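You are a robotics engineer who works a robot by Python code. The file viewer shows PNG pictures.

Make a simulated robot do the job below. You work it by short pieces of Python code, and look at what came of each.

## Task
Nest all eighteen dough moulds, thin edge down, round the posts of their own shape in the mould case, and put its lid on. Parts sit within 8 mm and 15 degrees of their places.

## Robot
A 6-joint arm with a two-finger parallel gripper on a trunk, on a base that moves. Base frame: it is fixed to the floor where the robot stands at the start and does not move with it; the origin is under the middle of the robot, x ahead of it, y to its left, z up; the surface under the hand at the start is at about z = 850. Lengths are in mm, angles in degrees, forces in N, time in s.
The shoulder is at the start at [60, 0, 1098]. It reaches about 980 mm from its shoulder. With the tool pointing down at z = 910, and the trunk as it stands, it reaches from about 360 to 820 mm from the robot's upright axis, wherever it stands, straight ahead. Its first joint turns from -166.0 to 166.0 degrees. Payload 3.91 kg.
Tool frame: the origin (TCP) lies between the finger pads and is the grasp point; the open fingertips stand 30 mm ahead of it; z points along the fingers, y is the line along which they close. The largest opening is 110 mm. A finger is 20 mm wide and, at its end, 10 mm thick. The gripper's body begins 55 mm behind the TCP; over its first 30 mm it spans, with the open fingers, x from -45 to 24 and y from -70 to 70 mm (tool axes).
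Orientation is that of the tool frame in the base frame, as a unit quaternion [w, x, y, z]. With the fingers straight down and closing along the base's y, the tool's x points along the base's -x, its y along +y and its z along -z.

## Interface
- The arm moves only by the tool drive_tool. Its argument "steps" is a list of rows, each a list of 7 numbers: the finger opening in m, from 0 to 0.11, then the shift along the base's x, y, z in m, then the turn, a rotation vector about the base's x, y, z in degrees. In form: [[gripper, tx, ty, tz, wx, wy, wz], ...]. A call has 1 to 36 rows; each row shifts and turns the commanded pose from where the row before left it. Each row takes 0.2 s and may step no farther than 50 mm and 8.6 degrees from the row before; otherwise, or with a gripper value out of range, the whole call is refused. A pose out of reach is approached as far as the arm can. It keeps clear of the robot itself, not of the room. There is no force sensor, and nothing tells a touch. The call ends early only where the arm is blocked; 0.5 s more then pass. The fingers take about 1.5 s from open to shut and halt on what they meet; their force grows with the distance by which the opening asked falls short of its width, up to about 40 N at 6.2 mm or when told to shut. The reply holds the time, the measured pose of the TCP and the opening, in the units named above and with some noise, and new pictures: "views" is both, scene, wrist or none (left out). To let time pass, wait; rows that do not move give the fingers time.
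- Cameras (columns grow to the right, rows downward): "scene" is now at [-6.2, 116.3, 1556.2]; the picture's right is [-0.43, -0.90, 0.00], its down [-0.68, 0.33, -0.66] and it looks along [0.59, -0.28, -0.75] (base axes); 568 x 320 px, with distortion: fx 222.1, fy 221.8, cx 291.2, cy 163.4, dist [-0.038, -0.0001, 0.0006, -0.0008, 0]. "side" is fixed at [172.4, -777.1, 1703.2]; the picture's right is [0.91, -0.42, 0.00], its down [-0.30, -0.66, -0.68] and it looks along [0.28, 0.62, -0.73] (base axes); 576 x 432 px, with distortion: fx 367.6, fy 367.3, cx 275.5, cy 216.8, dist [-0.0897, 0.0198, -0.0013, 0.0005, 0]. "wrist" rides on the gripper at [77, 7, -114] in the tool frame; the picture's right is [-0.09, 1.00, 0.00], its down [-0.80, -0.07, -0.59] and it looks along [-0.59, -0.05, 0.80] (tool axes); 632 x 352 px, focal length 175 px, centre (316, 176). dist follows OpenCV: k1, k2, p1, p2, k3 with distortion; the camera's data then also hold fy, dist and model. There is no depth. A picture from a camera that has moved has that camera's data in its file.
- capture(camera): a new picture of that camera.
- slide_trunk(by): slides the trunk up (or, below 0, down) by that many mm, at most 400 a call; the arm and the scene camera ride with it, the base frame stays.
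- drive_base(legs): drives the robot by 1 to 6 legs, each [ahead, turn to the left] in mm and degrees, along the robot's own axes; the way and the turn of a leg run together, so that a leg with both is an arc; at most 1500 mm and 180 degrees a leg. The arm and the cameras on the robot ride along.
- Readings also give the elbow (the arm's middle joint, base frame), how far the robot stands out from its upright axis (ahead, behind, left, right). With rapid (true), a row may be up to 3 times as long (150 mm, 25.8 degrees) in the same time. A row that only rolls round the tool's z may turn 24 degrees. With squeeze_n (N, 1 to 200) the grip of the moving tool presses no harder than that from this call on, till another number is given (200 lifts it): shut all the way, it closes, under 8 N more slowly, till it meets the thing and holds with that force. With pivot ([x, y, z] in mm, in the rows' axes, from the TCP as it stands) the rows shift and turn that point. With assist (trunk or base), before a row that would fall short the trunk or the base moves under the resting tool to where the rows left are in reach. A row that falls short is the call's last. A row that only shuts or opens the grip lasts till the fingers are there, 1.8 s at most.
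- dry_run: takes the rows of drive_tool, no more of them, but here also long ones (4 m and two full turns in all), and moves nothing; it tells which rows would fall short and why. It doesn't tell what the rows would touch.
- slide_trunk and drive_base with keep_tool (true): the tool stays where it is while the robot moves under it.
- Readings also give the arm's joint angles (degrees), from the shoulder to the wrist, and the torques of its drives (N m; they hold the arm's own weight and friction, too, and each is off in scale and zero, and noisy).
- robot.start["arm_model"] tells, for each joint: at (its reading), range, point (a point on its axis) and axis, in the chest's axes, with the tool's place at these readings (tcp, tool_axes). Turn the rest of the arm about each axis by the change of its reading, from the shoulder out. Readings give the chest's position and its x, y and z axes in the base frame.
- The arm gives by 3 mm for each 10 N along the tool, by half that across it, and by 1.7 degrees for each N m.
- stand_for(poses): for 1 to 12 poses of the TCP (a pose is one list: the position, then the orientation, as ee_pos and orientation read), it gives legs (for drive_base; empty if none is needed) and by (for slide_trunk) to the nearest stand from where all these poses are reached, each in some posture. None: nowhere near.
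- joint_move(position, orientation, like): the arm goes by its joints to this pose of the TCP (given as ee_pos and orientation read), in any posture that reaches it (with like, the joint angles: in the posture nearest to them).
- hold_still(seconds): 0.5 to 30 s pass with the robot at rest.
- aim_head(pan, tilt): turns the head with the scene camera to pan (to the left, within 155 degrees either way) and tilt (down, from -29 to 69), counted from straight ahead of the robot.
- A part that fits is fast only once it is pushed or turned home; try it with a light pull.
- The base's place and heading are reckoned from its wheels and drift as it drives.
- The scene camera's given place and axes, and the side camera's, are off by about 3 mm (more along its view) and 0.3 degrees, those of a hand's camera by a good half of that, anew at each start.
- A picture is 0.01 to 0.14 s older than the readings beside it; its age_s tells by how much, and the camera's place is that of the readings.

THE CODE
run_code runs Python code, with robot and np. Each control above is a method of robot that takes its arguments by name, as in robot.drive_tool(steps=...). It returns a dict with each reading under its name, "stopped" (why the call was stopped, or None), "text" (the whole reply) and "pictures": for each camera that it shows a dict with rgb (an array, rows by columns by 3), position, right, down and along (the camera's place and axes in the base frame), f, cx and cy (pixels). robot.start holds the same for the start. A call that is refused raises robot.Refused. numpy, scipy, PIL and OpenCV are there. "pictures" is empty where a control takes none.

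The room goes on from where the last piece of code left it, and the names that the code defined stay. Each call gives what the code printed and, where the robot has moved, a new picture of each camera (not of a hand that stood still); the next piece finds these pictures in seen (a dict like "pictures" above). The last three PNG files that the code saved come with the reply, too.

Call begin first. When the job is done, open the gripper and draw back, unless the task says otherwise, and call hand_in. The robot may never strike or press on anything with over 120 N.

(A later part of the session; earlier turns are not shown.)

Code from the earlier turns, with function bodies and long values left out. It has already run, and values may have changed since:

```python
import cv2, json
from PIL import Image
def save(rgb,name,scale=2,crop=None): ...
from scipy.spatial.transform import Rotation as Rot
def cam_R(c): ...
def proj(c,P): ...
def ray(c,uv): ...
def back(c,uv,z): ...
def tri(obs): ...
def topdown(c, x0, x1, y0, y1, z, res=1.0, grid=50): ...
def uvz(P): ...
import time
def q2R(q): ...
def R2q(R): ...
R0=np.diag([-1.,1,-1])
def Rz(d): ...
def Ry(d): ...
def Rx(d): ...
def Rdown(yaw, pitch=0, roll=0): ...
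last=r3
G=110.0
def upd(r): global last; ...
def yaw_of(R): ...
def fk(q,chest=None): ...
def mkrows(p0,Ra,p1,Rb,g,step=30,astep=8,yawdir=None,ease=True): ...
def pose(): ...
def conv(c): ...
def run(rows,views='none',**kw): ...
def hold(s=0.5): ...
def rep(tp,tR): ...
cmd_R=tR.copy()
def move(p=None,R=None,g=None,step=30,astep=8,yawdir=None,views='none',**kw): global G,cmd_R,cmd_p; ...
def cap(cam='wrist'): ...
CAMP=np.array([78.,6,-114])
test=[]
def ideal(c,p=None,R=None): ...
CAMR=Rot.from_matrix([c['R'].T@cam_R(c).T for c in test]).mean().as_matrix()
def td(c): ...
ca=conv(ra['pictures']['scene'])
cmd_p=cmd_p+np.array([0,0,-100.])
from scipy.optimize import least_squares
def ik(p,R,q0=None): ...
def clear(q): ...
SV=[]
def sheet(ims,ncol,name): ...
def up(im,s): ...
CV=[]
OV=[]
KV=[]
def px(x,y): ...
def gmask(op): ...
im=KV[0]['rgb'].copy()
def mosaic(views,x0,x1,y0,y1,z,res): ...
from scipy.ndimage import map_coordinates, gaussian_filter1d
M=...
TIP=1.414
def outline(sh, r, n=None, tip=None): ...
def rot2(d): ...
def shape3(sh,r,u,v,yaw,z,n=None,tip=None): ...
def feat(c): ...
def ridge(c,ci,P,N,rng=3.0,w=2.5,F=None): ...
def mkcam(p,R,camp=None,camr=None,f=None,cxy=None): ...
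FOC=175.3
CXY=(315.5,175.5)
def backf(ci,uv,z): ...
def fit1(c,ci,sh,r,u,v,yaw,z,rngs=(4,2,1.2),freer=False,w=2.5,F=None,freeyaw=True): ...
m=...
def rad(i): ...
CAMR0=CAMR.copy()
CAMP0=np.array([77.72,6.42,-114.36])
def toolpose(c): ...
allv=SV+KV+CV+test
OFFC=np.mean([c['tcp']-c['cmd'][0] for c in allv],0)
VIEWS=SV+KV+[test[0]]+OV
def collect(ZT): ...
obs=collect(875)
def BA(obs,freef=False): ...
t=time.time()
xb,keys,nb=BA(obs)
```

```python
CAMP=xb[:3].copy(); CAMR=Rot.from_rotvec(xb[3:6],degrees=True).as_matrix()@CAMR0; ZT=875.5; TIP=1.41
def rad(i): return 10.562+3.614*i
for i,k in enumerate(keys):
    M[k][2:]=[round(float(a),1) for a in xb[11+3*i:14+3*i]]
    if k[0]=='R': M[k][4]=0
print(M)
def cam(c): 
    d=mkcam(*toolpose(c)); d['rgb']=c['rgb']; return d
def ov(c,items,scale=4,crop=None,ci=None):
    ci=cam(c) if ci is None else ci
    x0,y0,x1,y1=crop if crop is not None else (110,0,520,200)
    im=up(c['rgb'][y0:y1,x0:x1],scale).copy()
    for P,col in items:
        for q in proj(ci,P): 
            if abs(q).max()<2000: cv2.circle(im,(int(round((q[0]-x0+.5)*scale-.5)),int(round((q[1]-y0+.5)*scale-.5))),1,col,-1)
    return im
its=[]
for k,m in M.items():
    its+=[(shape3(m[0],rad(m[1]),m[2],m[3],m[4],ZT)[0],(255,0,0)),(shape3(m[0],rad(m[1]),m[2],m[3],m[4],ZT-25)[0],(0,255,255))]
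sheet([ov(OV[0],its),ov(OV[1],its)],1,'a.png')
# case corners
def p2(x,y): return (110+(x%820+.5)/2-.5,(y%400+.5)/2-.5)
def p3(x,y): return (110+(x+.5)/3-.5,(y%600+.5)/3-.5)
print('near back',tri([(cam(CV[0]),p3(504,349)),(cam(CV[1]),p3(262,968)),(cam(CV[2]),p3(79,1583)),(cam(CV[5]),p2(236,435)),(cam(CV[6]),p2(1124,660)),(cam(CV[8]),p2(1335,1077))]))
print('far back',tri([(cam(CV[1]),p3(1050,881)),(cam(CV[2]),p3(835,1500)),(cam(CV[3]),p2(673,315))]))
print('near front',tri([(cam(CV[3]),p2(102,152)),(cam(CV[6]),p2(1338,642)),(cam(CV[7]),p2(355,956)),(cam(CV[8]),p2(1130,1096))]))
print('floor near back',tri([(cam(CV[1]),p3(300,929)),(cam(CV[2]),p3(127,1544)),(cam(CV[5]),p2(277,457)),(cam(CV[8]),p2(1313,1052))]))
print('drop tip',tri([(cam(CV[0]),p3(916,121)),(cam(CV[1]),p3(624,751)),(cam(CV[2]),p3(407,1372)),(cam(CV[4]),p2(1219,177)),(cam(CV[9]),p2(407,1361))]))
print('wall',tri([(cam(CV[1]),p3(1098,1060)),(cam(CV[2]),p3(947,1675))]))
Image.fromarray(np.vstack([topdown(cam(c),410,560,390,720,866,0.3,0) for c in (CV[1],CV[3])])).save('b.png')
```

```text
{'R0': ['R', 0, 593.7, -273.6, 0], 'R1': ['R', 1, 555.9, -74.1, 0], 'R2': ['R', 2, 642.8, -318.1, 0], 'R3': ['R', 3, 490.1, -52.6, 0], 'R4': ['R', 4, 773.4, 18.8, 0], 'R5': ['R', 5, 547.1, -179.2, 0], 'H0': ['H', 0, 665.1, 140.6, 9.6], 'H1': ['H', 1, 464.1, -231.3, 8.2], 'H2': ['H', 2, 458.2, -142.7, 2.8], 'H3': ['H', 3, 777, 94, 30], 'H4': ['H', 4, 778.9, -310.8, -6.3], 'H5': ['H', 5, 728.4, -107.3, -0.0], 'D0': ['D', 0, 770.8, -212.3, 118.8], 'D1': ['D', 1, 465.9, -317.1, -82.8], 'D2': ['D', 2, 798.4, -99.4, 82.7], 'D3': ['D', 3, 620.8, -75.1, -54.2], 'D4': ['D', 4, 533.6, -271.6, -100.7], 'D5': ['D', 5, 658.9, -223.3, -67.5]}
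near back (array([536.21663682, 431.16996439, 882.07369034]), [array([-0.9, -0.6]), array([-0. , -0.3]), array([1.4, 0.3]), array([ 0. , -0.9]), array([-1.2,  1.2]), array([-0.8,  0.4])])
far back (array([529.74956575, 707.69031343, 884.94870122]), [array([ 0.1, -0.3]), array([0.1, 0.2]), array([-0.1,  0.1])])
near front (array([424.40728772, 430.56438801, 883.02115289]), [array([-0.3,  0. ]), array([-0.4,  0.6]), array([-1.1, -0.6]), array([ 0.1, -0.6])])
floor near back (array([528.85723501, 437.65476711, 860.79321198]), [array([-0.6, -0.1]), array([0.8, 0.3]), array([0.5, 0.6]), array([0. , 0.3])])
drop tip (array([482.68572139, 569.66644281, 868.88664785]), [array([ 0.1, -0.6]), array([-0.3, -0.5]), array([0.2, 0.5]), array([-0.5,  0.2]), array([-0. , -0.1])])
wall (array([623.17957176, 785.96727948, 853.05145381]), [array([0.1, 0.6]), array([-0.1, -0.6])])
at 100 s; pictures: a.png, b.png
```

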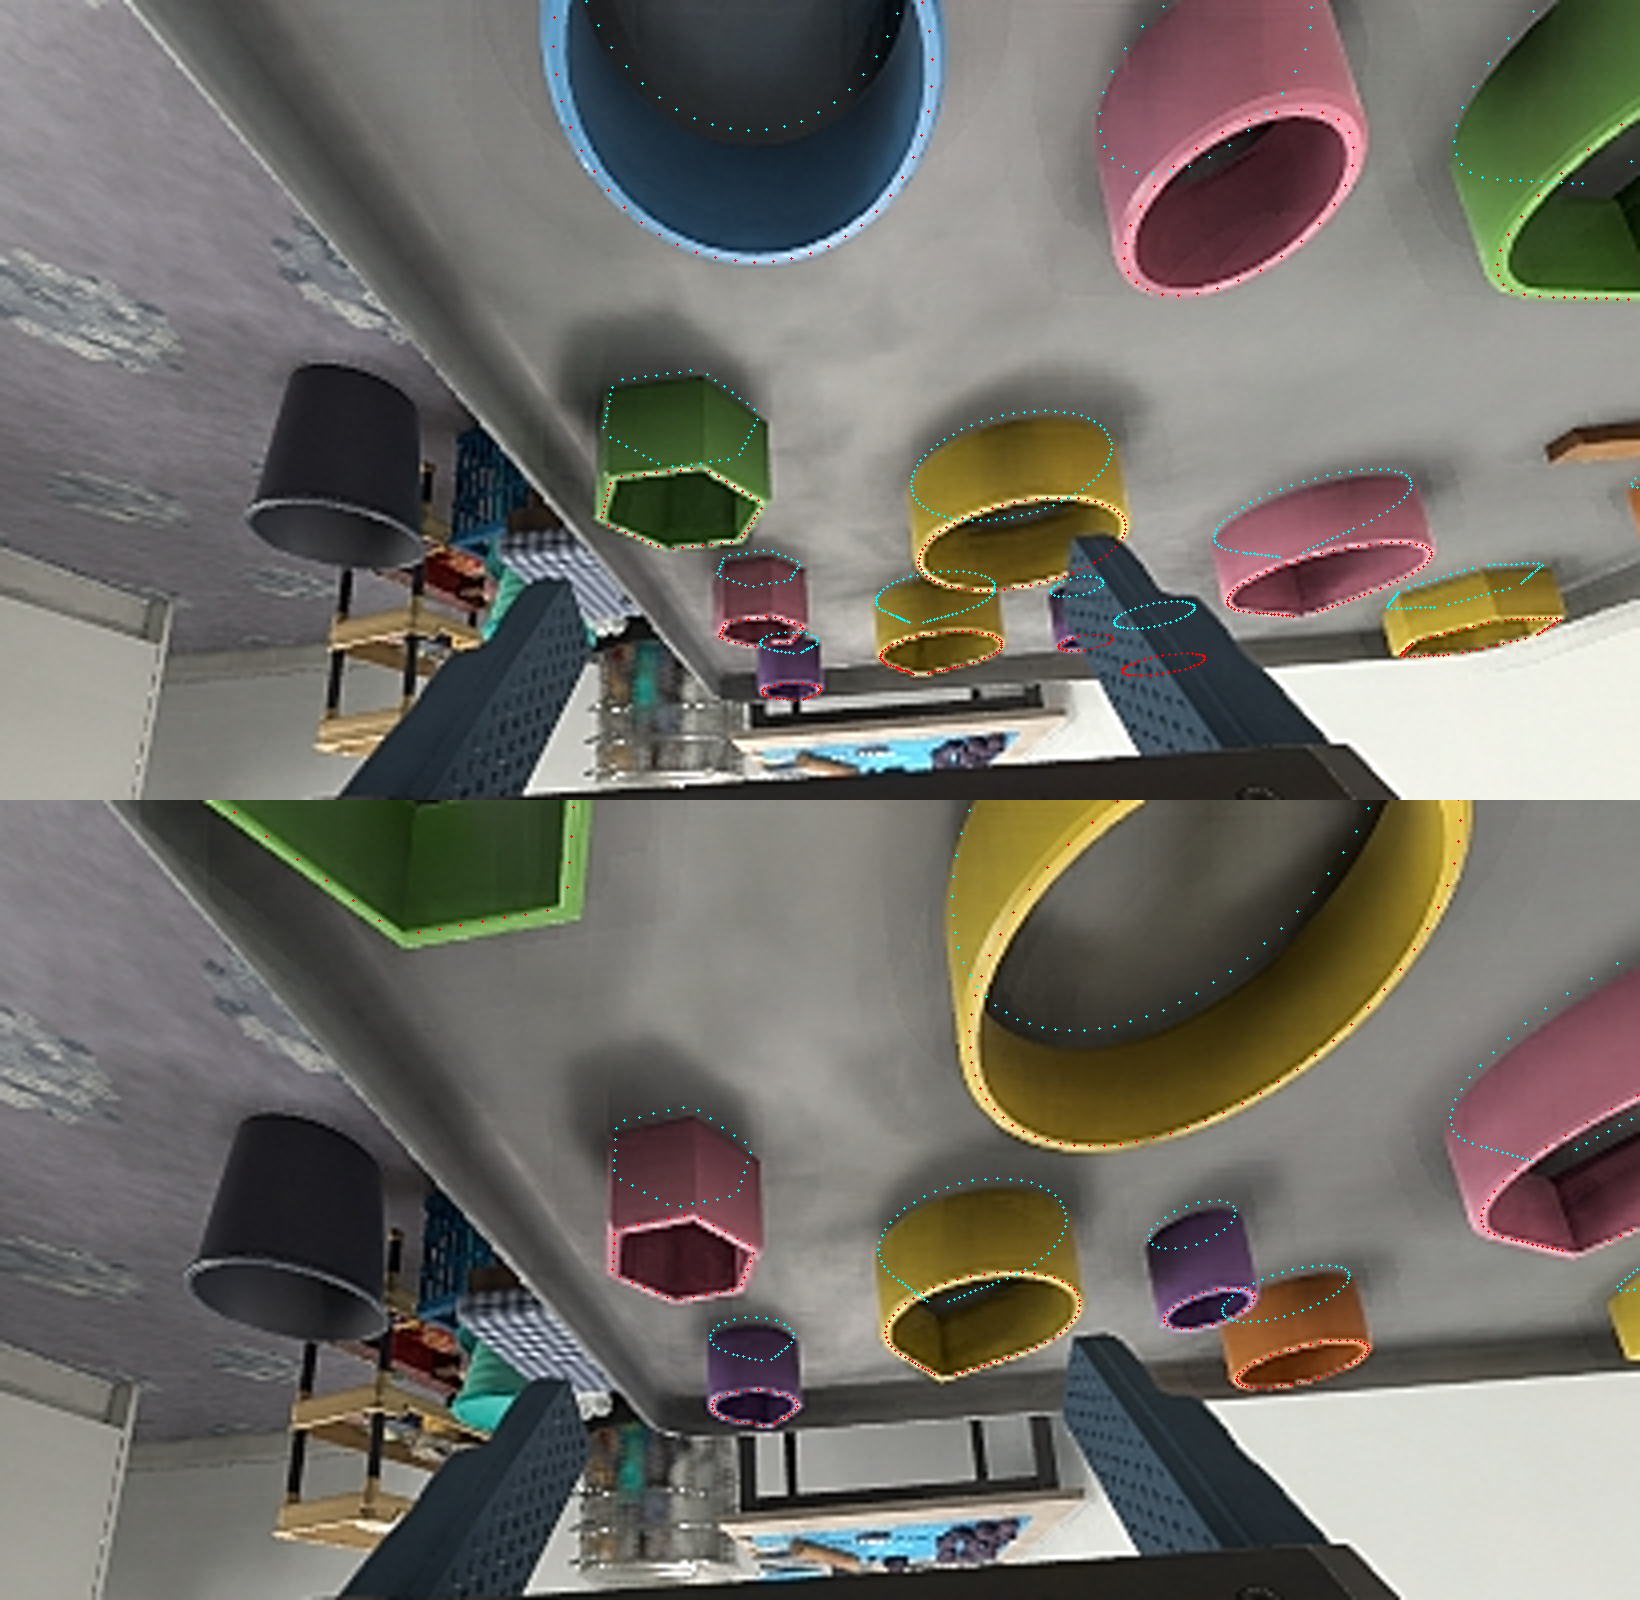

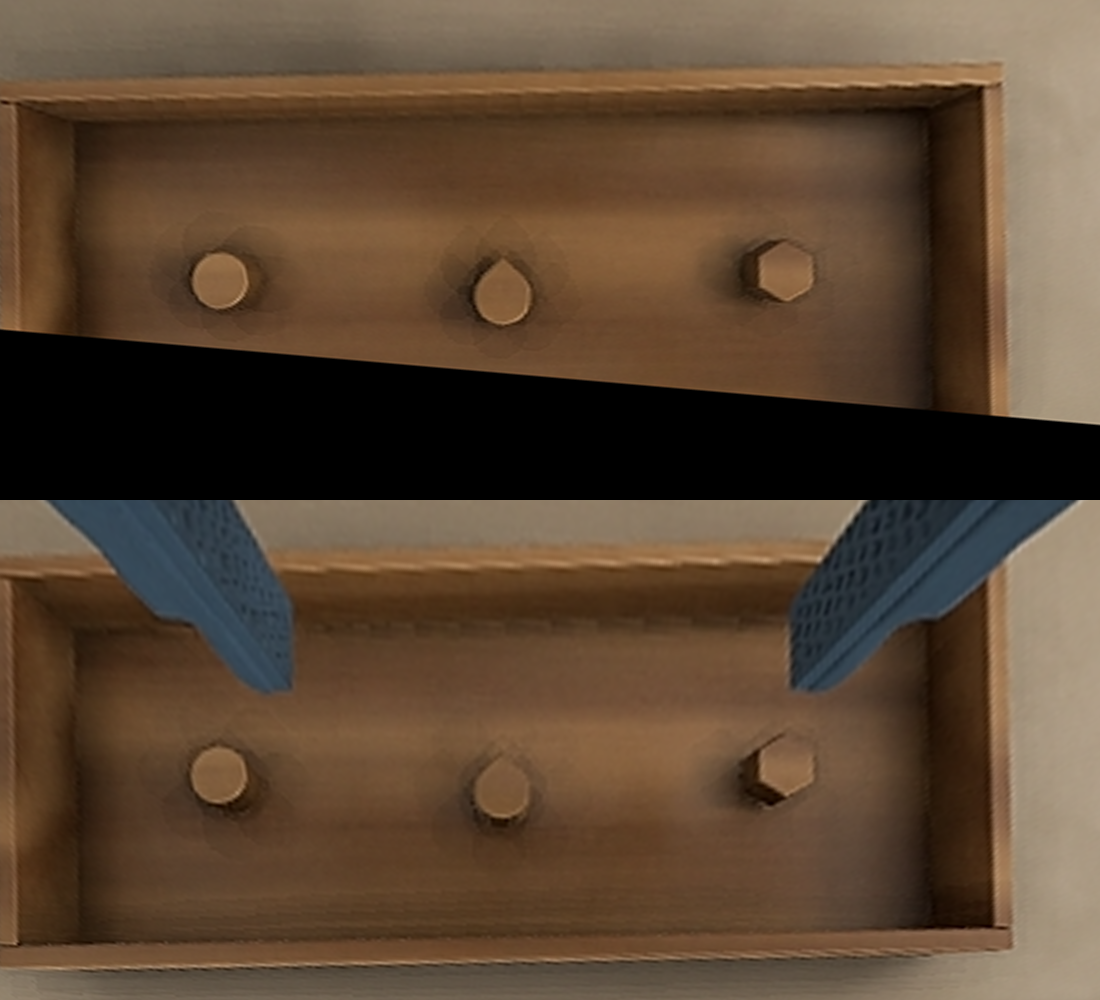

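```python
def edge(c,ci,P,N,rng=2.0,sign=-1,F=None,thr=3):
    feat(c); F=c['rgb'].astype(np.float32).mean(2) if F is None else F
    ds=0.1; s=np.arange(-rng-1,rng+1+1e-6,ds)
    uv=proj(ci,P[:,None]+N[:,None]*s[None,:,None])
    pr=map_coordinates(F,[uv[...,1],uv[...,0]],order=3,mode='nearest')
    ok=(map_coordinates(c['mask'],[uv[...,1],uv[...,0]],order=0,cval=0)>0).all(1)
    g=gaussian_filter1d(pr,3,axis=1,order=1)/ds; g=np.abs(g) if sign==0 else sign*g; g[:,np.abs(s)>rng]=-1
    k=g.argmax(1); off=s[k]; val=g.max(1); ok&=(np.abs(off)<rng-.05)&(val>thr)
    return proj(ci,P+N*off[:,None]),ok,val,off
POST={'H':[478,485.5,1.2],'D':[471,569.5,1.2],'R':[476,653,0]}
def fitpost(sh,views,x0,z=869,r=8.3,freez=True):
    x=np.r_[x0,z,r]
    for rng in(3,1.5,1.0):
        ob=[]
        for c in views:
            ci=cam(c); P,N=shape3(sh,x[4],x[0],x[1],x[2],x[3],24); uv,ok,val,off=edge(c,ci,P,N,rng)
            if ok.sum()>12 and np.hypot(*(ci['position'][:2]-x[:2]))<130: ob.append((ci,uv,ok))
        def f(x,ob=ob):
            P,N=shape3(sh,x[4],x[0],x[1],x[2],x[3],24)
            return np.concatenate([((backf(ci,uv,x[3])-P)*N).sum(1)[ok] for ci,uv,ok in ob]+[[(x[2]-x0[2])*(.02 if sh!='R' else 10),(x[3]-z)*(.01 if freez else 30)]])
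        x=least_squares(f,x,loss='cauchy',f_scale=.5).x
    per=[np.round(least_squares(lambda y:f(np.r_[y,x[2:]],[o]),x[:2],loss='cauchy',f_scale=.5).x-x[:2],1).tolist() for o in ob]
    return x,per
for sh in 'HDR':
    x,per=fitpost(sh,CV,POST[sh]); print(sh,np.round(x,2),per); POST[sh]=list(x[:3])
# back wall / table back edge
print(back(cam(SV[7]),[(395,198),(470,195),(486,195)],852))
print(tri([(cam(SV[7]),(553,251)),(ca,(245,231.5))]))
print(back(ca,[(260,250),(290,250)],852), back(ca,[(138,230.5)],955))
```

```text
H [4.7887e+02 4.8613e+02 6.4000e-01 8.7019e+02 7.8200e+00] [[0.4, -0.1], [-0.3, 0.0], [0.1, -0.1], [-0.1, -0.5], [-0.4, 0.2], [0.5, 0.0], [0.1, -0.0], [-0.2, 0.5]]
D [471.43 569.21   1.15 869.75   8.19] [[0.6, 0.0], [0.0, 0.1], [-0.6, -0.5], [0.3, 0.1], [-0.5, -0.3], [-0.0, -0.1], [-0.1, 0.4]]
R [475.78 651.95  -0.   870.98   8.23] [[0.2, 0.0], [-0.3, 0.1], [0.2, 0.2], [-0.1, -0.3]]
[[832.53859647 218.89946021 852.        ]
 [836.0070156  336.78685202 852.        ]
 [838.17395559 362.17826324 852.        ]]
(array([837.09331651, 363.90824734, 947.63241283]), [array([-0., -0.]), array([-0., -0.])])
[[841.27780528 309.6981358  852.        ]
 [841.55142245 185.48019759 852.        ]] [[826.89631781 790.03068945 955.        ]]
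at 100 s; pictures: none, as the robot has not moved
```

```python
HM=22.0; WT=1.25
def go(p,R=None,g=None,**kw): return move(np.array(p,float)-OFFC,R,g,**kw)
def here(): return cmd_p+OFFC
def path(pts,R=None,g=None,step=45):
    # several waypoints in one call; the turn is spread over the way
    global cmd_p,cmd_R,G
    if g is not None: G=g
    P=[cmd_p]+[np.array(p,float)-OFFC for p in pts]
    L=np.r_[0,np.cumsum([np.linalg.norm(P[i+1]-P[i]) for i in range(len(pts))])]+1e-9
    R=cmd_R if R is None else R
    rv=Rot.from_matrix(R@cmd_R.T).as_rotvec(degrees=True)
    n=int(max(2,np.ceil(L[-1]/step),np.ceil(np.linalg.norm(rv)/8)))
    w=np.r_[0.33,0.67,np.ones(n-1),0.67,0.33]; t=np.r_[0,np.cumsum(w)]/w.sum()
    Q=np.array([np.interp(t*L[-1],L,np.array(P)[:,k]) for k in range(3)]).T
    rows=[[G/1000,*((Q[i+1]-Q[i])/1000),*(rv*(t[i+1]-t[i]))] for i in range(len(w))]
    cmd_p,cmd_R=P[-1].copy(),R.copy(); run(rows)
def grip(g,sq=None,n=1):
    global G; G=g
    kw={} if sq is None else dict(squeeze_n=sq)
    run([[g/1000,0,0,0,0,0,0]]*n,**kw); return last['opening']
def snap():
    move(); return cap()
def measure(c,k,z=None,x0=None,rngs=(4,2,1.2),ci=None):
    m=M[k]; x0=m[2:5] if x0 is None else x0; z=ZT if z is None else z
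    ci=cam(c) if ci is None else ci
    s=fit1(c,ci,m[0],rad(m[1]),*x0,z,rngs=rngs)
    if s is None: return None
    s2=fit1(c,ci,m[0],rad(m[1]),*s['x'][:3],z,rngs=(1.2,),freer=True)
    s['dr']=s2['x'][3]-rad(m[1]) if s2 else np.nan
    return s
def fs(s): return 'none' if s is None else f"{np.round(s['x'][:3],2)} inl {s['inl']}/{s['n']}/{s['N']} mad {s['mad']:.2f} dr {s['dr']:.2f}"
def ring(k,x=None,z=None):
    m=M[k]; x=m[2:5] if x is None else x
    return shape3(m[0],rad(m[1]),x[0],x[1],x[2],ZT if z is None else z)[0]
DONE=[]
def fclear(k,ty,op):
    m=M[k]; A=rot2(ty)
    pts=np.array([(x,s*(op/2+y)) for s in(-1,1) for x in np.linspace(-10,10,5) for y in(0,5,11)])@A.T+m[2:4]
    d={j:np.linalg.norm(ring(j)[:,None,:2]-pts[None],axis=2).min()-WT for j in M if j!=k and j not in DONE}
    if not d: return None
    j=min(d,key=d.get); return j,round(d[j],1)
def hover(k,ty,margin=7,zt=None):
    zt=ZT if zt is None else zt
    m=M[k]; op=2*(rad(m[1])+WT+margin); print(k,'finger clearance',fclear(k,ty,op))
    h=here()
    if h[2]<940: go([h[0],h[1],950])
    wp=[[540,250,955]] if h[1]>260 and m[3]<260 else []
    path(wp+[[m[2],m[3],950]],Rdown(ty),op)
    go([m[2],m[3],zt+38]); c=snap(); s=measure(c,k,zt); print('hover',fs(s),'was',m[2:5])
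    assert s['inl']>0.45*s['N']
    M[k][2:5]=[float(a) for a in s['x'][:3]]
    return c
CROP=(215,60,415,200)
c=hover('R0',0)
Image.fromarray(ov(c,[(ring('R0'),(255,0,0))],6,CROP)).save('a.png')
```

```text
R0 finger clearance ('R2', np.float64(22.8))
hover [ 593.72 -272.59    0.  ] inl 15/23/24 mad 0.34 dr 0.24 was [593.7, -273.6, 0]
at 103 s; pictures: scene, wrist, side, a.png
```

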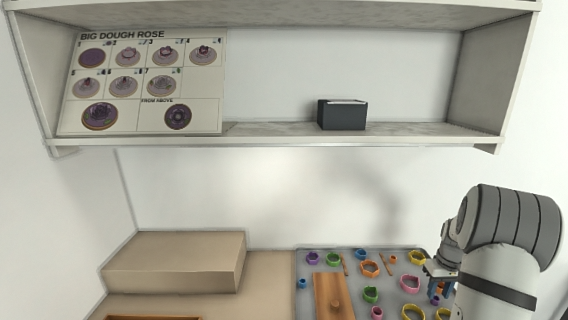

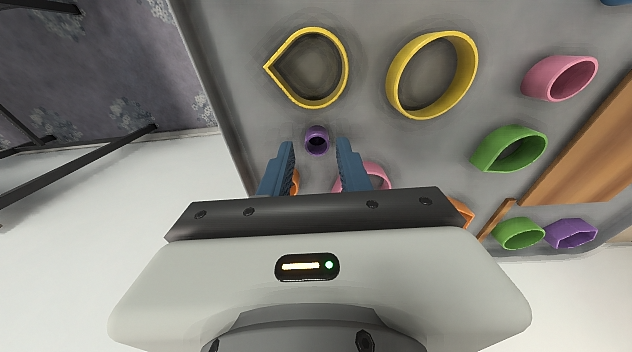

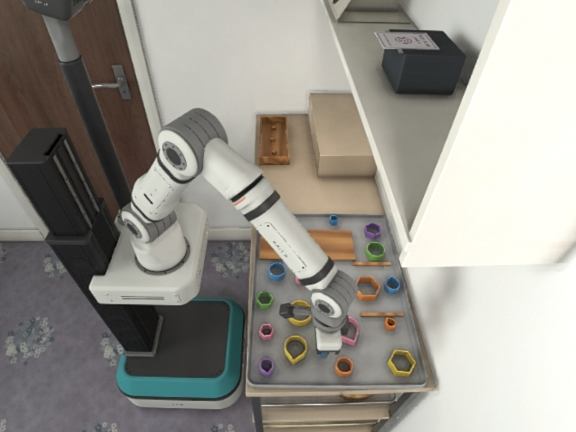

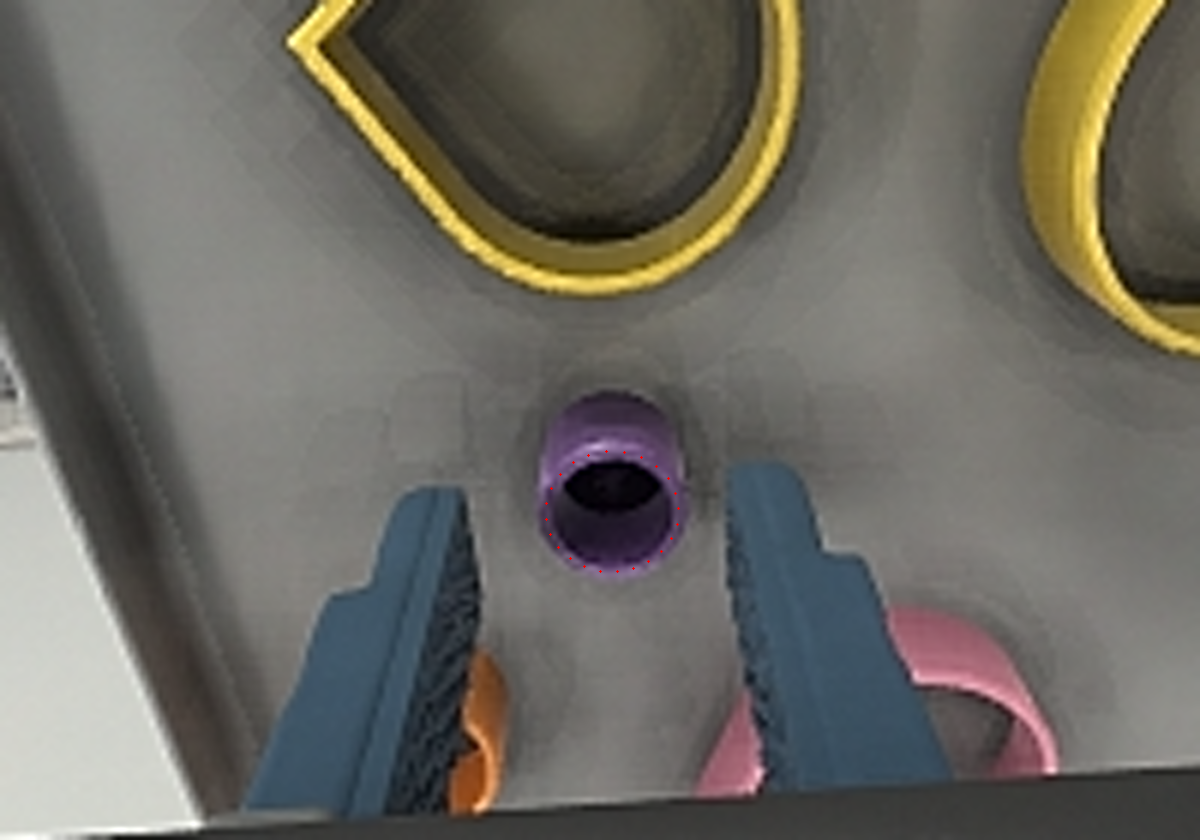

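```python
COL={'R':['purple','pink','orange','blue','green','yellow'],'H':['blue','pink','green','purple','yellow','orange'],'D':['orange','purple','blue','green','yellow','pink']}
RGB=dict(purple=(135,85,170),pink=(205,115,145),orange=(210,120,55),blue=(70,135,185),green=(90,155,60),yellow=(195,170,60))
RHO=1.2
def edges2(c,ci,k,x,z,rng,n,excl=None):
    sh=k[0]; feat(c); P,N=shape3(sh,x[3],x[0],x[1],x[2],z,n)
    d=P-ci['position']; t=(N*d).sum(1)/np.abs(d[:,2])
    idx=np.r_[np.where(t>-0.06)[0],np.where(t<0.06)[0]]; e=np.r_[np.ones((t>-0.06).sum()),-np.ones((t<0.06).sum())]
    o=e*RHO*np.sqrt(1+t[idx]**2); ds=.1; s=np.arange(-rng-1.5,rng+1.5+1e-6,ds)
    Q=P[idx,None]+N[idx,None]*(o[:,None]+e[:,None]*s[None])[...,None]
    uv=proj(ci,Q)
    if 'sp' not in c:
        from scipy.ndimage import spline_filter
        c['sp']=[spline_filter(c['rgb'][...,i].astype(np.float32),3,mode='nearest') for i in range(3)]
    pr=np.stack([map_coordinates(c['sp'][i],[uv[...,1],uv[...,0]],order=3,mode='nearest',prefilter=False) for i in range(3)],-1)
    mk=c['mask'] if excl is None else c['mask']&excl
    ok=(map_coordinates(mk,[uv[...,1],uv[...,0]],order=0,cval=0)>0)[:,np.abs(s)<min(rng,1.5)+.3].all(1)
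    g=gaussian_filter1d(pr,3.5,axis=1,order=1)/ds
    col=np.array(RGB[COL[sh][int(k[1])]],float); ch=col-col.mean(); ch/=np.linalg.norm(ch); cu=col/np.linalg.norm(col)
    gin=-(g@cu); gout=np.linalg.norm(g,axis=2)*np.clip(-(g@ch)/4+0.3,0,1)
    resp=np.where(e[:,None]>0,gout,gin)*np.exp(-.5*(s/(rng*1.3))**2)[None]; resp[:,np.abs(s)>rng]=-1
    kk=resp.argmax(1); off=s[kk]; ok&=(np.abs(off)<rng-.05)&(resp.max(1)>5)
    return idx,e,t[idx],uv[np.arange(len(idx)),kk],ok
def fit2(c,ci,k,x0,z,rngs=(2,1.2),freer=False,excl=None,freez=False):
    sh=k[0]; r=rad(int(k[1])); x=np.r_[x0[:3],r,z,RHO]; n=int(max(48,r*3.6)//6*6)
    for rng in rngs:
        idx,e,t,uv,ok=edges2(c,ci,k,x,x[4],rng,n,excl)
        if ok.sum()<8: return None
        def f(x):
            P,N=shape3(sh,x[3],x[0],x[1],x[2],x[4],n)
            return np.r_[(((backf(ci,uv,x[4])-P[idx])*N[idx]).sum(1)-e*x[5]*np.sqrt(1+t*t))[ok],(x[3]-r)*(.01 if freer else 30),(x[2]-x0[2])*(.01 if sh!='R' else 10),(x[4]-z)*(.01 if freez else 30),(x[5]-RHO)*(.01 if freer else 30)]
        s=least_squares(f,x,loss='cauchy',f_scale=max(.3,rng/5)); x=s.x
    res=s.fun[:-4]
    return dict(x=x,n=int(ok.sum()),N=len(ok),inl=int((np.abs(res)<.5).sum()),mad=float(np.median(np.abs(res))),uv=uv[ok],dr=x[3]-r)
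D=xb[nb:].reshape(-1,6); rows=[]
for k,j,uv,ok,n,_ in obs:
    if j>=16: continue
    p,R=toolpose(VIEWS[j]); ci=mkcam(p+D[j,:3],Rot.from_rotvec(D[j,3:],degrees=True).as_matrix()@R)
    s=fit2(VIEWS[j],ci,k,M[k][2:5],ZT,freer=True); s1=fit1(VIEWS[j],ci,k[0],rad(int(k[1])),*M[k][2:5],ZT,rngs=(1.5,1))
    d=np.r_[M[k][2:4],ZT]-ci['position']; tt=d[:2]/abs(d[2]); dd=s['x'][:2]-s1['x'][:2]
    rows.append([np.linalg.norm(tt),dd@tt/np.linalg.norm(tt),s['dr'],s['x'][5],s['mad'],s['inl']/s['N']])
rows=np.array(rows); rows=rows[rows[:,0].argsort()]
for a in np.array_split(rows,6): print(np.round(a.mean(0),2),np.round(a.std(0),2))
s=fit2(c,cam(c),'R0',M['R0'][2:5],ZT,freer=True); print(s['x'],s['mad'],s['inl'],s['N'])
```

```text
[ 0.19 -0.26 -0.11  1.36  0.1   0.85] [0.06 0.17 0.24 0.22 0.03 0.13]
[ 0.37 -0.45 -0.22  1.31  0.1   0.95] [0.06 0.39 0.15 0.18 0.04 0.06]
[ 0.5  -0.29 -0.18  1.22  0.08  0.95] [0.04 0.18 0.08 0.11 0.01 0.08]
[ 0.63 -0.26 -0.19  1.13  0.09  0.89] [0.04 0.19 0.06 0.14 0.02 0.1 ]
[ 0.76 -0.41 -0.31  1.11  0.09  0.8 ] [0.03 0.29 0.25 0.31 0.03 0.17]
[ 0.85 -0.38 -0.32  1.06  0.1   0.88] [0.06 0.2  0.2  0.17 0.03 0.13]
[ 5.93717905e+02 -2.72427208e+02  2.53045153e-08  1.05081330e+01
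  8.75500006e+02  1.23341825e+00] 0.11646803930384264 39 52
at 103 s; pictures: none, as the robot has not moved
```

```python
def measure(c,k,z=None,x0=None,rngs=(4,2,1.2),ci=None,excl=None):
    m=M[k]; x0=m[2:5] if x0 is None else x0; z=ZT if z is None else z
    ci=cam(c) if ci is None else ci
    feat(c); m0=c['mask']
    if excl is not None: c['mask']=m0&excl
    s=fit1(c,ci,m[0],rad(m[1]),*x0,z,rngs=rngs)
    s2=fit2(c,ci,k,s['x'] if s else x0,z-0.55)
    s3=fit2(c,ci,k,s2['x'],z-0.55,rngs=(1.2,),freer=True) if s2 else None
    c['mask']=m0
    if s2 is None: return None
    s2['d1']=s['x'][:3]-s2['x'][:3] if s else np.full(3,np.nan); s2['dr']=s3['dr']+0.1 if s3 else np.nan
    if s and np.abs(s2['d1'][:2]).max()<0.8: s2['x'][:3]+=0.35*s2['d1']
    return s2
def fs(s): return 'none' if s is None else f"{np.round(s['x'][:3],2)} inl {s['inl']}/{s['n']}/{s['N']} mad {s['mad']:.2f} dr {s['dr']:.2f} d1 {np.round(s['d1'],1)}"
H={}
SQ=14
def inhand(c,x0=None):
    # pose of the held mould in a frame under the TCP (yaw 0), rim at -H['dz']
    ci=mkcam(np.zeros(3),H.get('R',R0)); ci['rgb']=c['rgb']
    s=measure(c,H['k'],-H['dz'],H['x'] if x0 is None else x0,rngs=(3,1.5,1.2),ci=ci); return s,ci
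def grasp(k,ty,depth=13.5,zt=None):
    zt=ZT if zt is None else zt
    m=M[k]; go([m[2],m[3],zt+30-depth],Rdown(ty),step=12); c0=snap(); s0=measure(c0,k,zt,rngs=(2,1.2)); print('low',fs(s0))
    op=grip(0,SQ); op=grip(0,SQ,2); c1=cap()
    zz=np.mean([toolpose(c0)[0][2],toolpose(c1)[0][2]])
    H.clear(); H.update(k=k,dz=zz-zt,x=[0,0,m[4]-ty if k[0]!='R' else 0],op=op)
    s1,_=inhand(c1); print('opening',op,'expected',round(2*(rad(m[1])+1.1),1),'dz',round(H['dz'],2),'gripped',fs(s1))
    go([m[2],m[3],zt+45],step=15); go([m[2],m[3],950]); c2=snap()
    s,ci=inhand(c2,s1['x'][:3]); print('lifted',fs(s),last['opening']); H['x']=s['x'][:3].copy()
    return ov(c2,[(ring(k,H['x'],-H['dz']),(255,0,0))],4,CROP,ci)
im=grasp('R0',0); Image.fromarray(up(im,1.5)).save('a.png')
```

```text
low [ 593.82 -272.49    0.  ] inl 44/49/52 mad 0.09 dr 0.09 d1 [-0.2 -0.3 -0. ]
opening 23.3 expected 23.3 dz 16.97 gripped [ 0.31  0.09 -0.  ] inl 28/32/52 mad 0.16 dr -0.10 d1 [-0.1  0.  -0. ]
lifted [-0.92 -0.81 -0.  ] inl 18/32/51 mad 0.31 dr 0.41 d1 [nan nan nan] 23.3
at 108 s; pictures: scene, wrist, side, a.png
```

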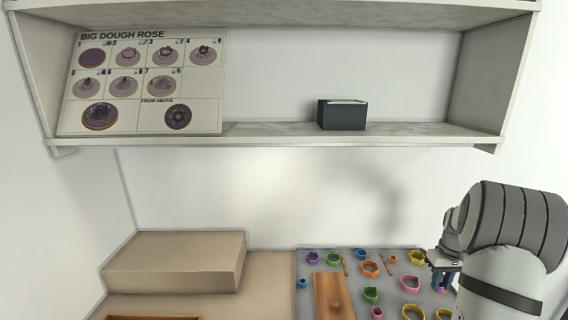

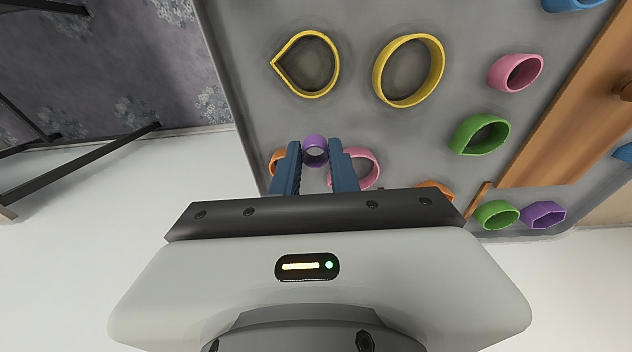

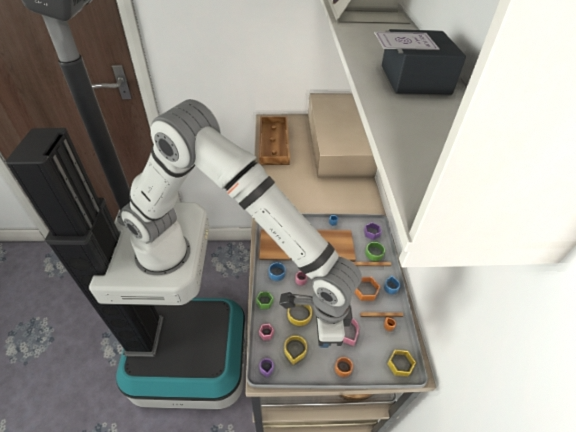

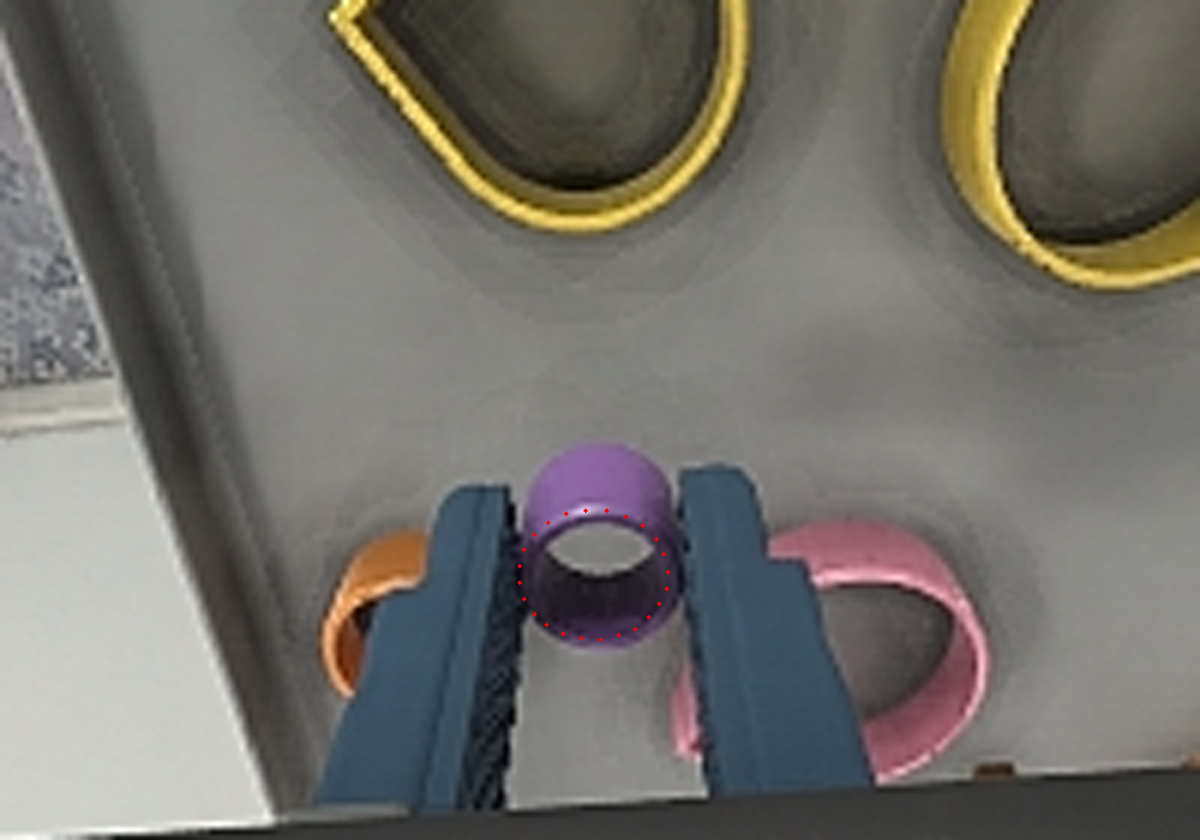

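```python
from scipy.ndimage import spline_filter
def edgesearch(c,ci,k,P,Nd,rng,dark,excl=None):
    # P: expected edge points, Nd: direction leaving the mould
    feat(c); ds=.1; s=np.arange(-rng-1.5,rng+1.5+1e-6,ds)
    uv=proj(ci,P[:,None]+Nd[:,None]*s[None,:,None])
    if 'sp' not in c: c['sp']=[spline_filter(c['rgb'][...,i].astype(np.float32),3,mode='nearest') for i in range(3)]
    pr=np.stack([map_coordinates(c['sp'][i],[uv[...,1],uv[...,0]],order=3,mode='nearest',prefilter=False) for i in range(3)],-1)
    mk=c['mask'] if excl is None else c['mask']&excl
    ok=(map_coordinates(mk,[uv[...,1],uv[...,0]],order=0,cval=0)>0)[:,np.abs(s)<min(rng,1.5)+.3].all(1)
    g=gaussian_filter1d(pr,3.5,axis=1,order=1)/ds
    col=np.array(RGB[COL[k[0]][int(k[1])]],float); ch=col-col.mean(); ch/=np.linalg.norm(ch); cu=col/np.linalg.norm(col)
    gout=np.linalg.norm(g,axis=2)*np.clip(-(g@ch)/4+0.3,0,1)
    resp=np.where(dark[:,None],np.maximum(-(g@cu),gout),gout)*np.exp(-.5*(s/(rng*1.3))**2)[None]; resp[:,np.abs(s)>rng]=-1
    kk=resp.argmax(1); ok&=(np.abs(s[kk])<rng-.05)&(resp.max(1)>5)
    return uv[np.arange(len(P)),kk],ok
def edges2(c,ci,k,x,z,rng,n,excl=None):
    P,N=shape3(k[0],x[3],x[0],x[1],x[2],z,n)
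    d=P-ci['position']; t=(N*d).sum(1)/np.abs(d[:,2])
    idx=np.r_[np.where(t>-0.06)[0],np.where(t<0.06)[0]]; e=np.r_[np.ones((t>-0.06).sum()),-np.ones((t<0.06).sum())]
    o=e*RHO*np.sqrt(1+t[idx]**2)
    uv,ok=edgesearch(c,ci,k,P[idx]+N[idx]*o[:,None],N[idx]*e[:,None],rng,e<0,excl)
    return idx,e,t[idx],uv,ok
def inside(k,x,Q,grow=0):
    P,N=shape3(k[0],rad(int(k[1]))+grow,x[0],x[1],x[2],0,60)
    return (((Q[:,None,:2]-P[None,:,:2])*N[None,:,:2]).sum(2)).max(1)<0
def fitbot(c,ci,k,x0,zt,free=False,ro=RO if 'RO' in globals() else 0.6,ri=-0.6):
    r=rad(int(k[1])); n=int(max(48,r*3.6)//6*6); zb=zt-HM; x=np.r_[x0[:3],ro,ri]
    for rng in(2,1.2):
        P,N=shape3(k[0],r,x[0],x[1],x[2],zb,n); d=P-ci['position']; t=(N*d).sum(1)/np.abs(d[:,2])
        vis=inside(k,x0,backf(ci,proj(ci,P),zt),-3.2)
        use=(t<-0.1)|((t>0.1)&vis); e=np.where(t<0,1.,-1.)
        uv,ok=edgesearch(c,ci,k,P+N*np.where(e>0,x[3],x[4])[:,None],N*e[:,None],rng,np.zeros(n,bool)); ok&=use
        def f(x):
            P,N=shape3(k[0],r,x[0],x[1],x[2],zb,n)
            return np.r_[(((backf(ci,uv,zb)-P)*N).sum(1)-np.where(e>0,x[3],x[4]))[ok],(x[2]-x0[2])*(.02 if k[0]!='R' else 10),(x[3]-ro)*(.05 if free else 30),(x[4]-ri)*(.05 if free else 30)]
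        s=least_squares(f,x,loss='cauchy',f_scale=.3); x=s.x
    return dict(x=x,n=(int((ok&(e>0)).sum()),int((ok&(e<0)).sum())),mad=np.median(np.abs(s.fun[:-3])),uv=uv[ok])
def inhand(c,x0=None):
    ci=mkcam(np.zeros(3),H.get('R',R0)); ci['rgb']=c['rgb']; k=H['k']; x0=H['x'] if x0 is None else x0
    s=fit2(c,ci,k,x0,-H['dz']-.55,rngs=(2.5,1.5,1.2)); s3=fit2(c,ci,k,s['x'],-H['dz']-.55,rngs=(1.2,),freer=True)
    s['dr']=s3['dr']+.1; s['d1']=np.zeros(0); return s,ci
def dots(im,uv,col,scale,crop):
    for q in uv: cv2.circle(im,(int(round((q[0]-crop[0]+.5)*scale-.5)),int(round((q[1]-crop[1]+.5)*scale-.5))),1,col,-1)
    return im
c=cap(); s,ci=inhand(c,[0.3,0.1,0]); print(fs(s)); H['x']=s['x'][:3].copy()
for fr in (False,True):
    b=fitbot(c,ci,'R0',H['x'],-H['dz'],fr); print(np.round(b['x'],2),b['n'],b['mad'])
cr=(285,120,345,180)
im=ov(c,[],14,cr,ci); dots(im,s['uv'],(255,0,0),14,cr); dots(im,b['uv'],(0,255,0),14,cr); Image.fromarray(im).save('a.png')
```

```text
[-0.04  0.03 -0.  ] inl 25/34/52 mad 0.13 dr -0.00 d1 []
[-0.53  0.14 -0.    0.6  -0.6 ] (17, 0) 0.09300173442689252
[ 0.28  0.14 -0.    1.28  0.5 ] (17, 11) 0.04273265011385646
at 108 s; pictures: a.png
```

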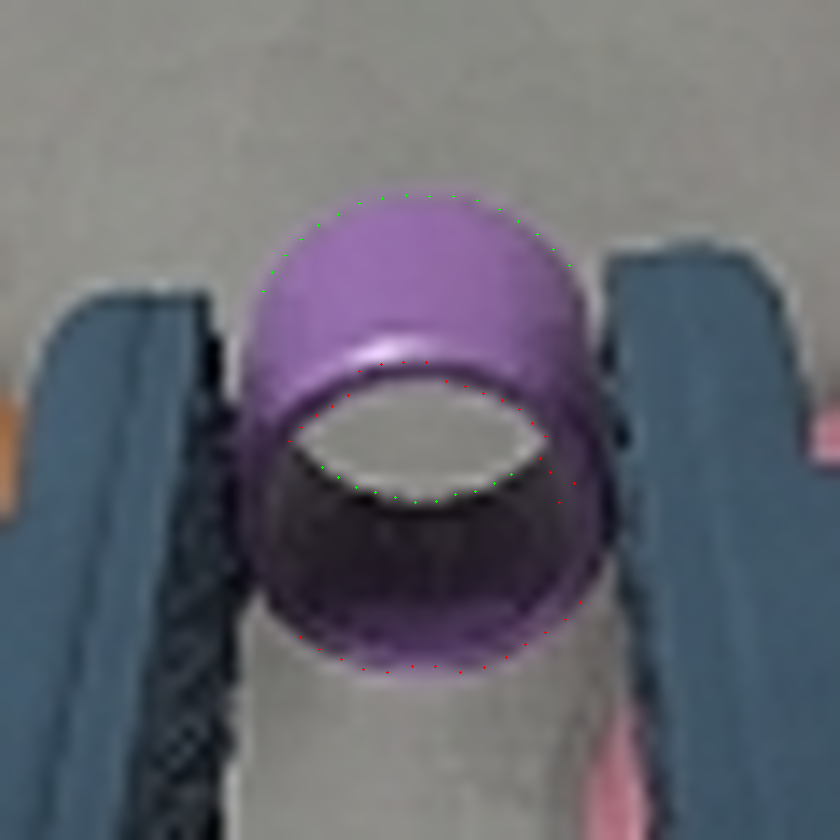

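```python
DARK=True
def edges2(c,ci,k,x,z,rng,n,excl=None):
    P,N=shape3(k[0],x[3],x[0],x[1],x[2],z,n)
    d=P-ci['position']; t=(N*d).sum(1)/np.abs(d[:,2])
    idx=np.r_[np.where(t>-0.06)[0],np.where(t<0.06)[0]]; e=np.r_[np.ones((t>-0.06).sum()),-np.ones((t<0.06).sum())]
    o=e*RHO*np.sqrt(1+t[idx]**2)
    uv,ok=edgesearch(c,ci,k,P[idx]+N[idx]*o[:,None],N[idx]*e[:,None],rng,(e<0)&DARK,excl)
    return idx,e,t[idx],uv,ok
def inhand(c,x0=None,dark=False):
    global DARK
    ci=mkcam(np.zeros(3),H.get('R',R0)); ci['rgb']=c['rgb']; k=H['k']; x0=H['x'] if x0 is None else x0
    DARK=dark
    try:
        s=fit2(c,ci,k,x0,-H['dz']-.55,rngs=(2.5,1.5,1.2)); s3=fit2(c,ci,k,s['x'],-H['dz']-.55,rngs=(1.2,),freer=True)
    finally: DARK=True
    s['dr']=s3['dr']+.1
    b=fitbot(c,ci,k,s['x'][:3],-H['dz'],False,1.25,0.45); s['b']=b; s['d1']=b['x'][:3]-s['x'][:3]
    s['bf']=fitbot(c,ci,k,s['x'][:3],-H['dz'],True,1.25,0.45)
    return s,ci
def heldmask(c):
    ci=mkcam(np.zeros(3),H.get('R',R0)); k=H['k']; x=H['x']
    P=np.vstack([shape3(k[0],rad(int(k[1]))+2.2,x[0],x[1],x[2],z,120)[0] for z in(-H['dz']+1,-H['dz']-HM)])
    m=np.ones((352,632),np.uint8); cv2.fillConvexPoly(m,cv2.convexHull(np.round(proj(ci,P)).astype(np.int32)),0); return m
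def measpost(c,sh,z=870.1,excl=None):
    feat(c); m0=c['mask']
    if excl is not None: c['mask']=m0&excl
    ci=cam(c); x=np.array(POST[sh],float); r={'H':7.9,'D':8.2,'R':8.2}[sh]; x0=x.copy()
    for rng in(2.5,1.5,1.0):
        P,N=shape3(sh,r,*x,z,36); uv,ok,val,off=edge(c,ci,P,N,rng)
        def f(x):
            P,N=shape3(sh,r,*x,z,36); return np.r_[((backf(ci,uv,z)-P)*N).sum(1)[ok],(x[2]-x0[2])*5]
        s=least_squares(f,x,loss='cauchy',f_scale=.4); x=s.x
    c['mask']=m0
    return dict(x=x,n=int(ok.sum()),N=36,inl=int((np.abs(s.fun[:-1])<.5).sum()),mad=np.median(np.abs(s.fun[:-1])),dr=0,d1=np.zeros(0),uv=uv[ok],P=shape3(sh,r,*x,z,36)[0])
path([[540,250,955],[500,500,950]],Rdown(0))
ZF=859.0
path([[POST['R'][0]+25,POST['R'][1],935]]); c=snap()
s,ci=inhand(c); print(fs(s),np.round(s['bf']['x'],2))
t=measpost(c,'R',excl=heldmask(c)); print(fs(t),POST['R'])
im=ov(c,[(t['P'],(0,255,255))],6,CROP); dots(im,s['uv'],(255,0,0),6,CROP); dots(im,s['b']['uv'],(0,255,0),6,CROP); Image.fromarray(im).save('a.png')
```

```text
[-1.11 -0.75 -0.  ] inl 24/33/51 mad 0.17 dr 0.10 d1 [ 1.5  0.7 -0. ] [ 0.31  0.02 -0.    1.28  0.81]
[475.81 652.59  -0.  ] inl 35/36/36 mad 0.20 dr 0.00 d1 [] [np.float64(475.77707824971236), np.float64(651.9544933445501), np.float64(-1.3259617597651618e-08)]
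at 115 s; pictures: scene, wrist, side, a.png
```

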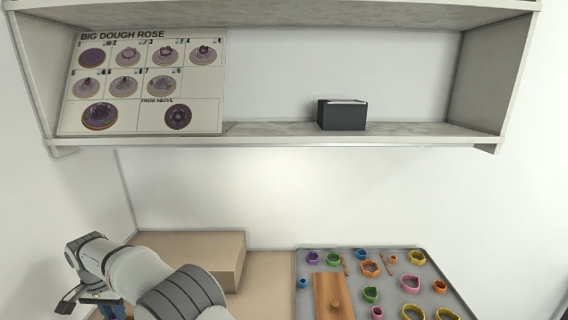

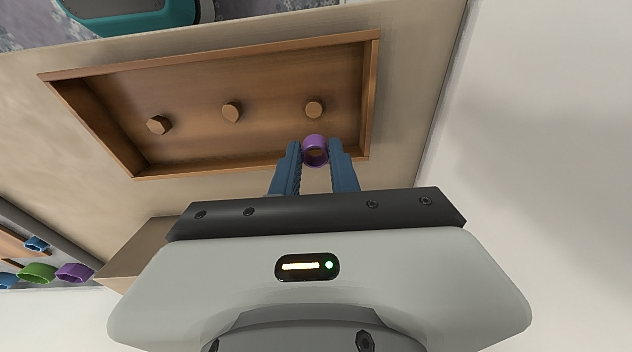

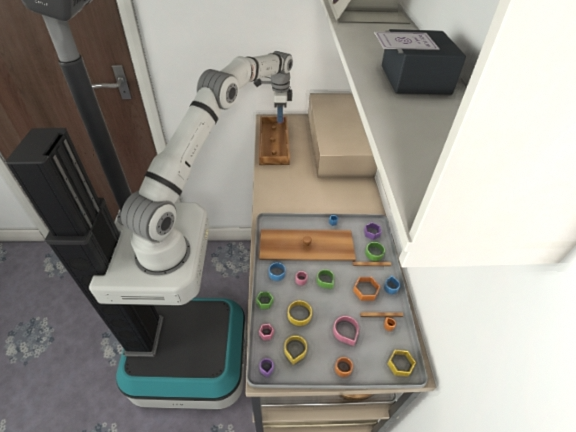

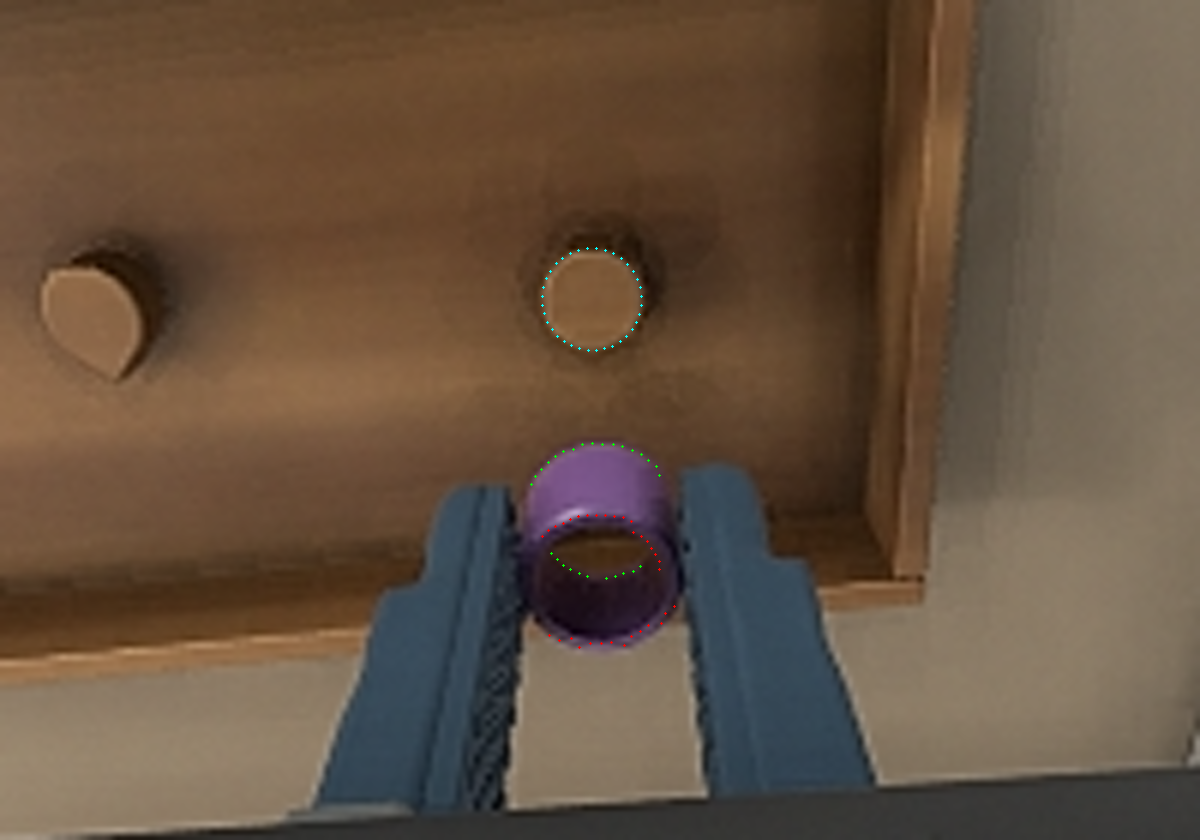

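```python
H['x']=np.array([0.3,0.07,0])
def botcheck(c):
    ci=mkcam(np.zeros(3),H.get('R',R0)); b=fitbot(c,ci,H['k'],H['x'],-H['dz'],False,1.25,0.45); return np.round(b['x'][:3]-H['x'],2),b['n']
def aimxy(T,ty): return np.array(T[:2])-rot2(ty)@H['x'][:2]
def lower(xy,ty,zbs,step=6):
    ims=[]
    for zb in zbs:
        z=zb+HM+H['dz']; go([*xy,z],Rdown(ty),step=step); c=snap(); p,R=toolpose(c)
        lag=0.5*(c['tcp']+c['position']-R@CAMP0)-here()
        d,n=botcheck(c); print('zb',zb,'lag',np.round(lag,1),'slip',d,n,'op',last['opening'],'tq',last['joint torques'][1],last['joint torques'][3])
        ims.append(up(c['rgb'][95:200,250:380],4))
        if lag[2]>2.2 or abs(d[0])>1.2: print('CHECK'); return ims,False
    return ims,True
xy=aimxy([475.8,652.4],0)
go([*xy,880+HM+H['dz']],step=15)
ims,ok=lower(xy,0,[873,866,862,860])
sheet(ims,2,'a.png')
```

```text
zb 873 lag [-0.1 -0.3  0.8] slip [-0.03 -0.04  0.  ] (17, 11) op 23.3 tq -27.95 -8.18
zb 866 lag [ 0.3 -1.3  1. ] slip [ 0.01 -0.02 -0.  ] (17, 10) op 23.3 tq -27.32 -8.29
zb 862 lag [ 0.4 -0.7  0.9] slip [-0.    0.05 -0.  ] (17, 8) op 23.3 tq -27.69 -8.48
zb 860 lag [ 1.  -1.1  0.7] slip [ 0.04 -0.2  -0.  ] (17, 4) op 23.3 tq -27.62 -8.06
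at 120 s; pictures: scene, wrist, side, a.png
```

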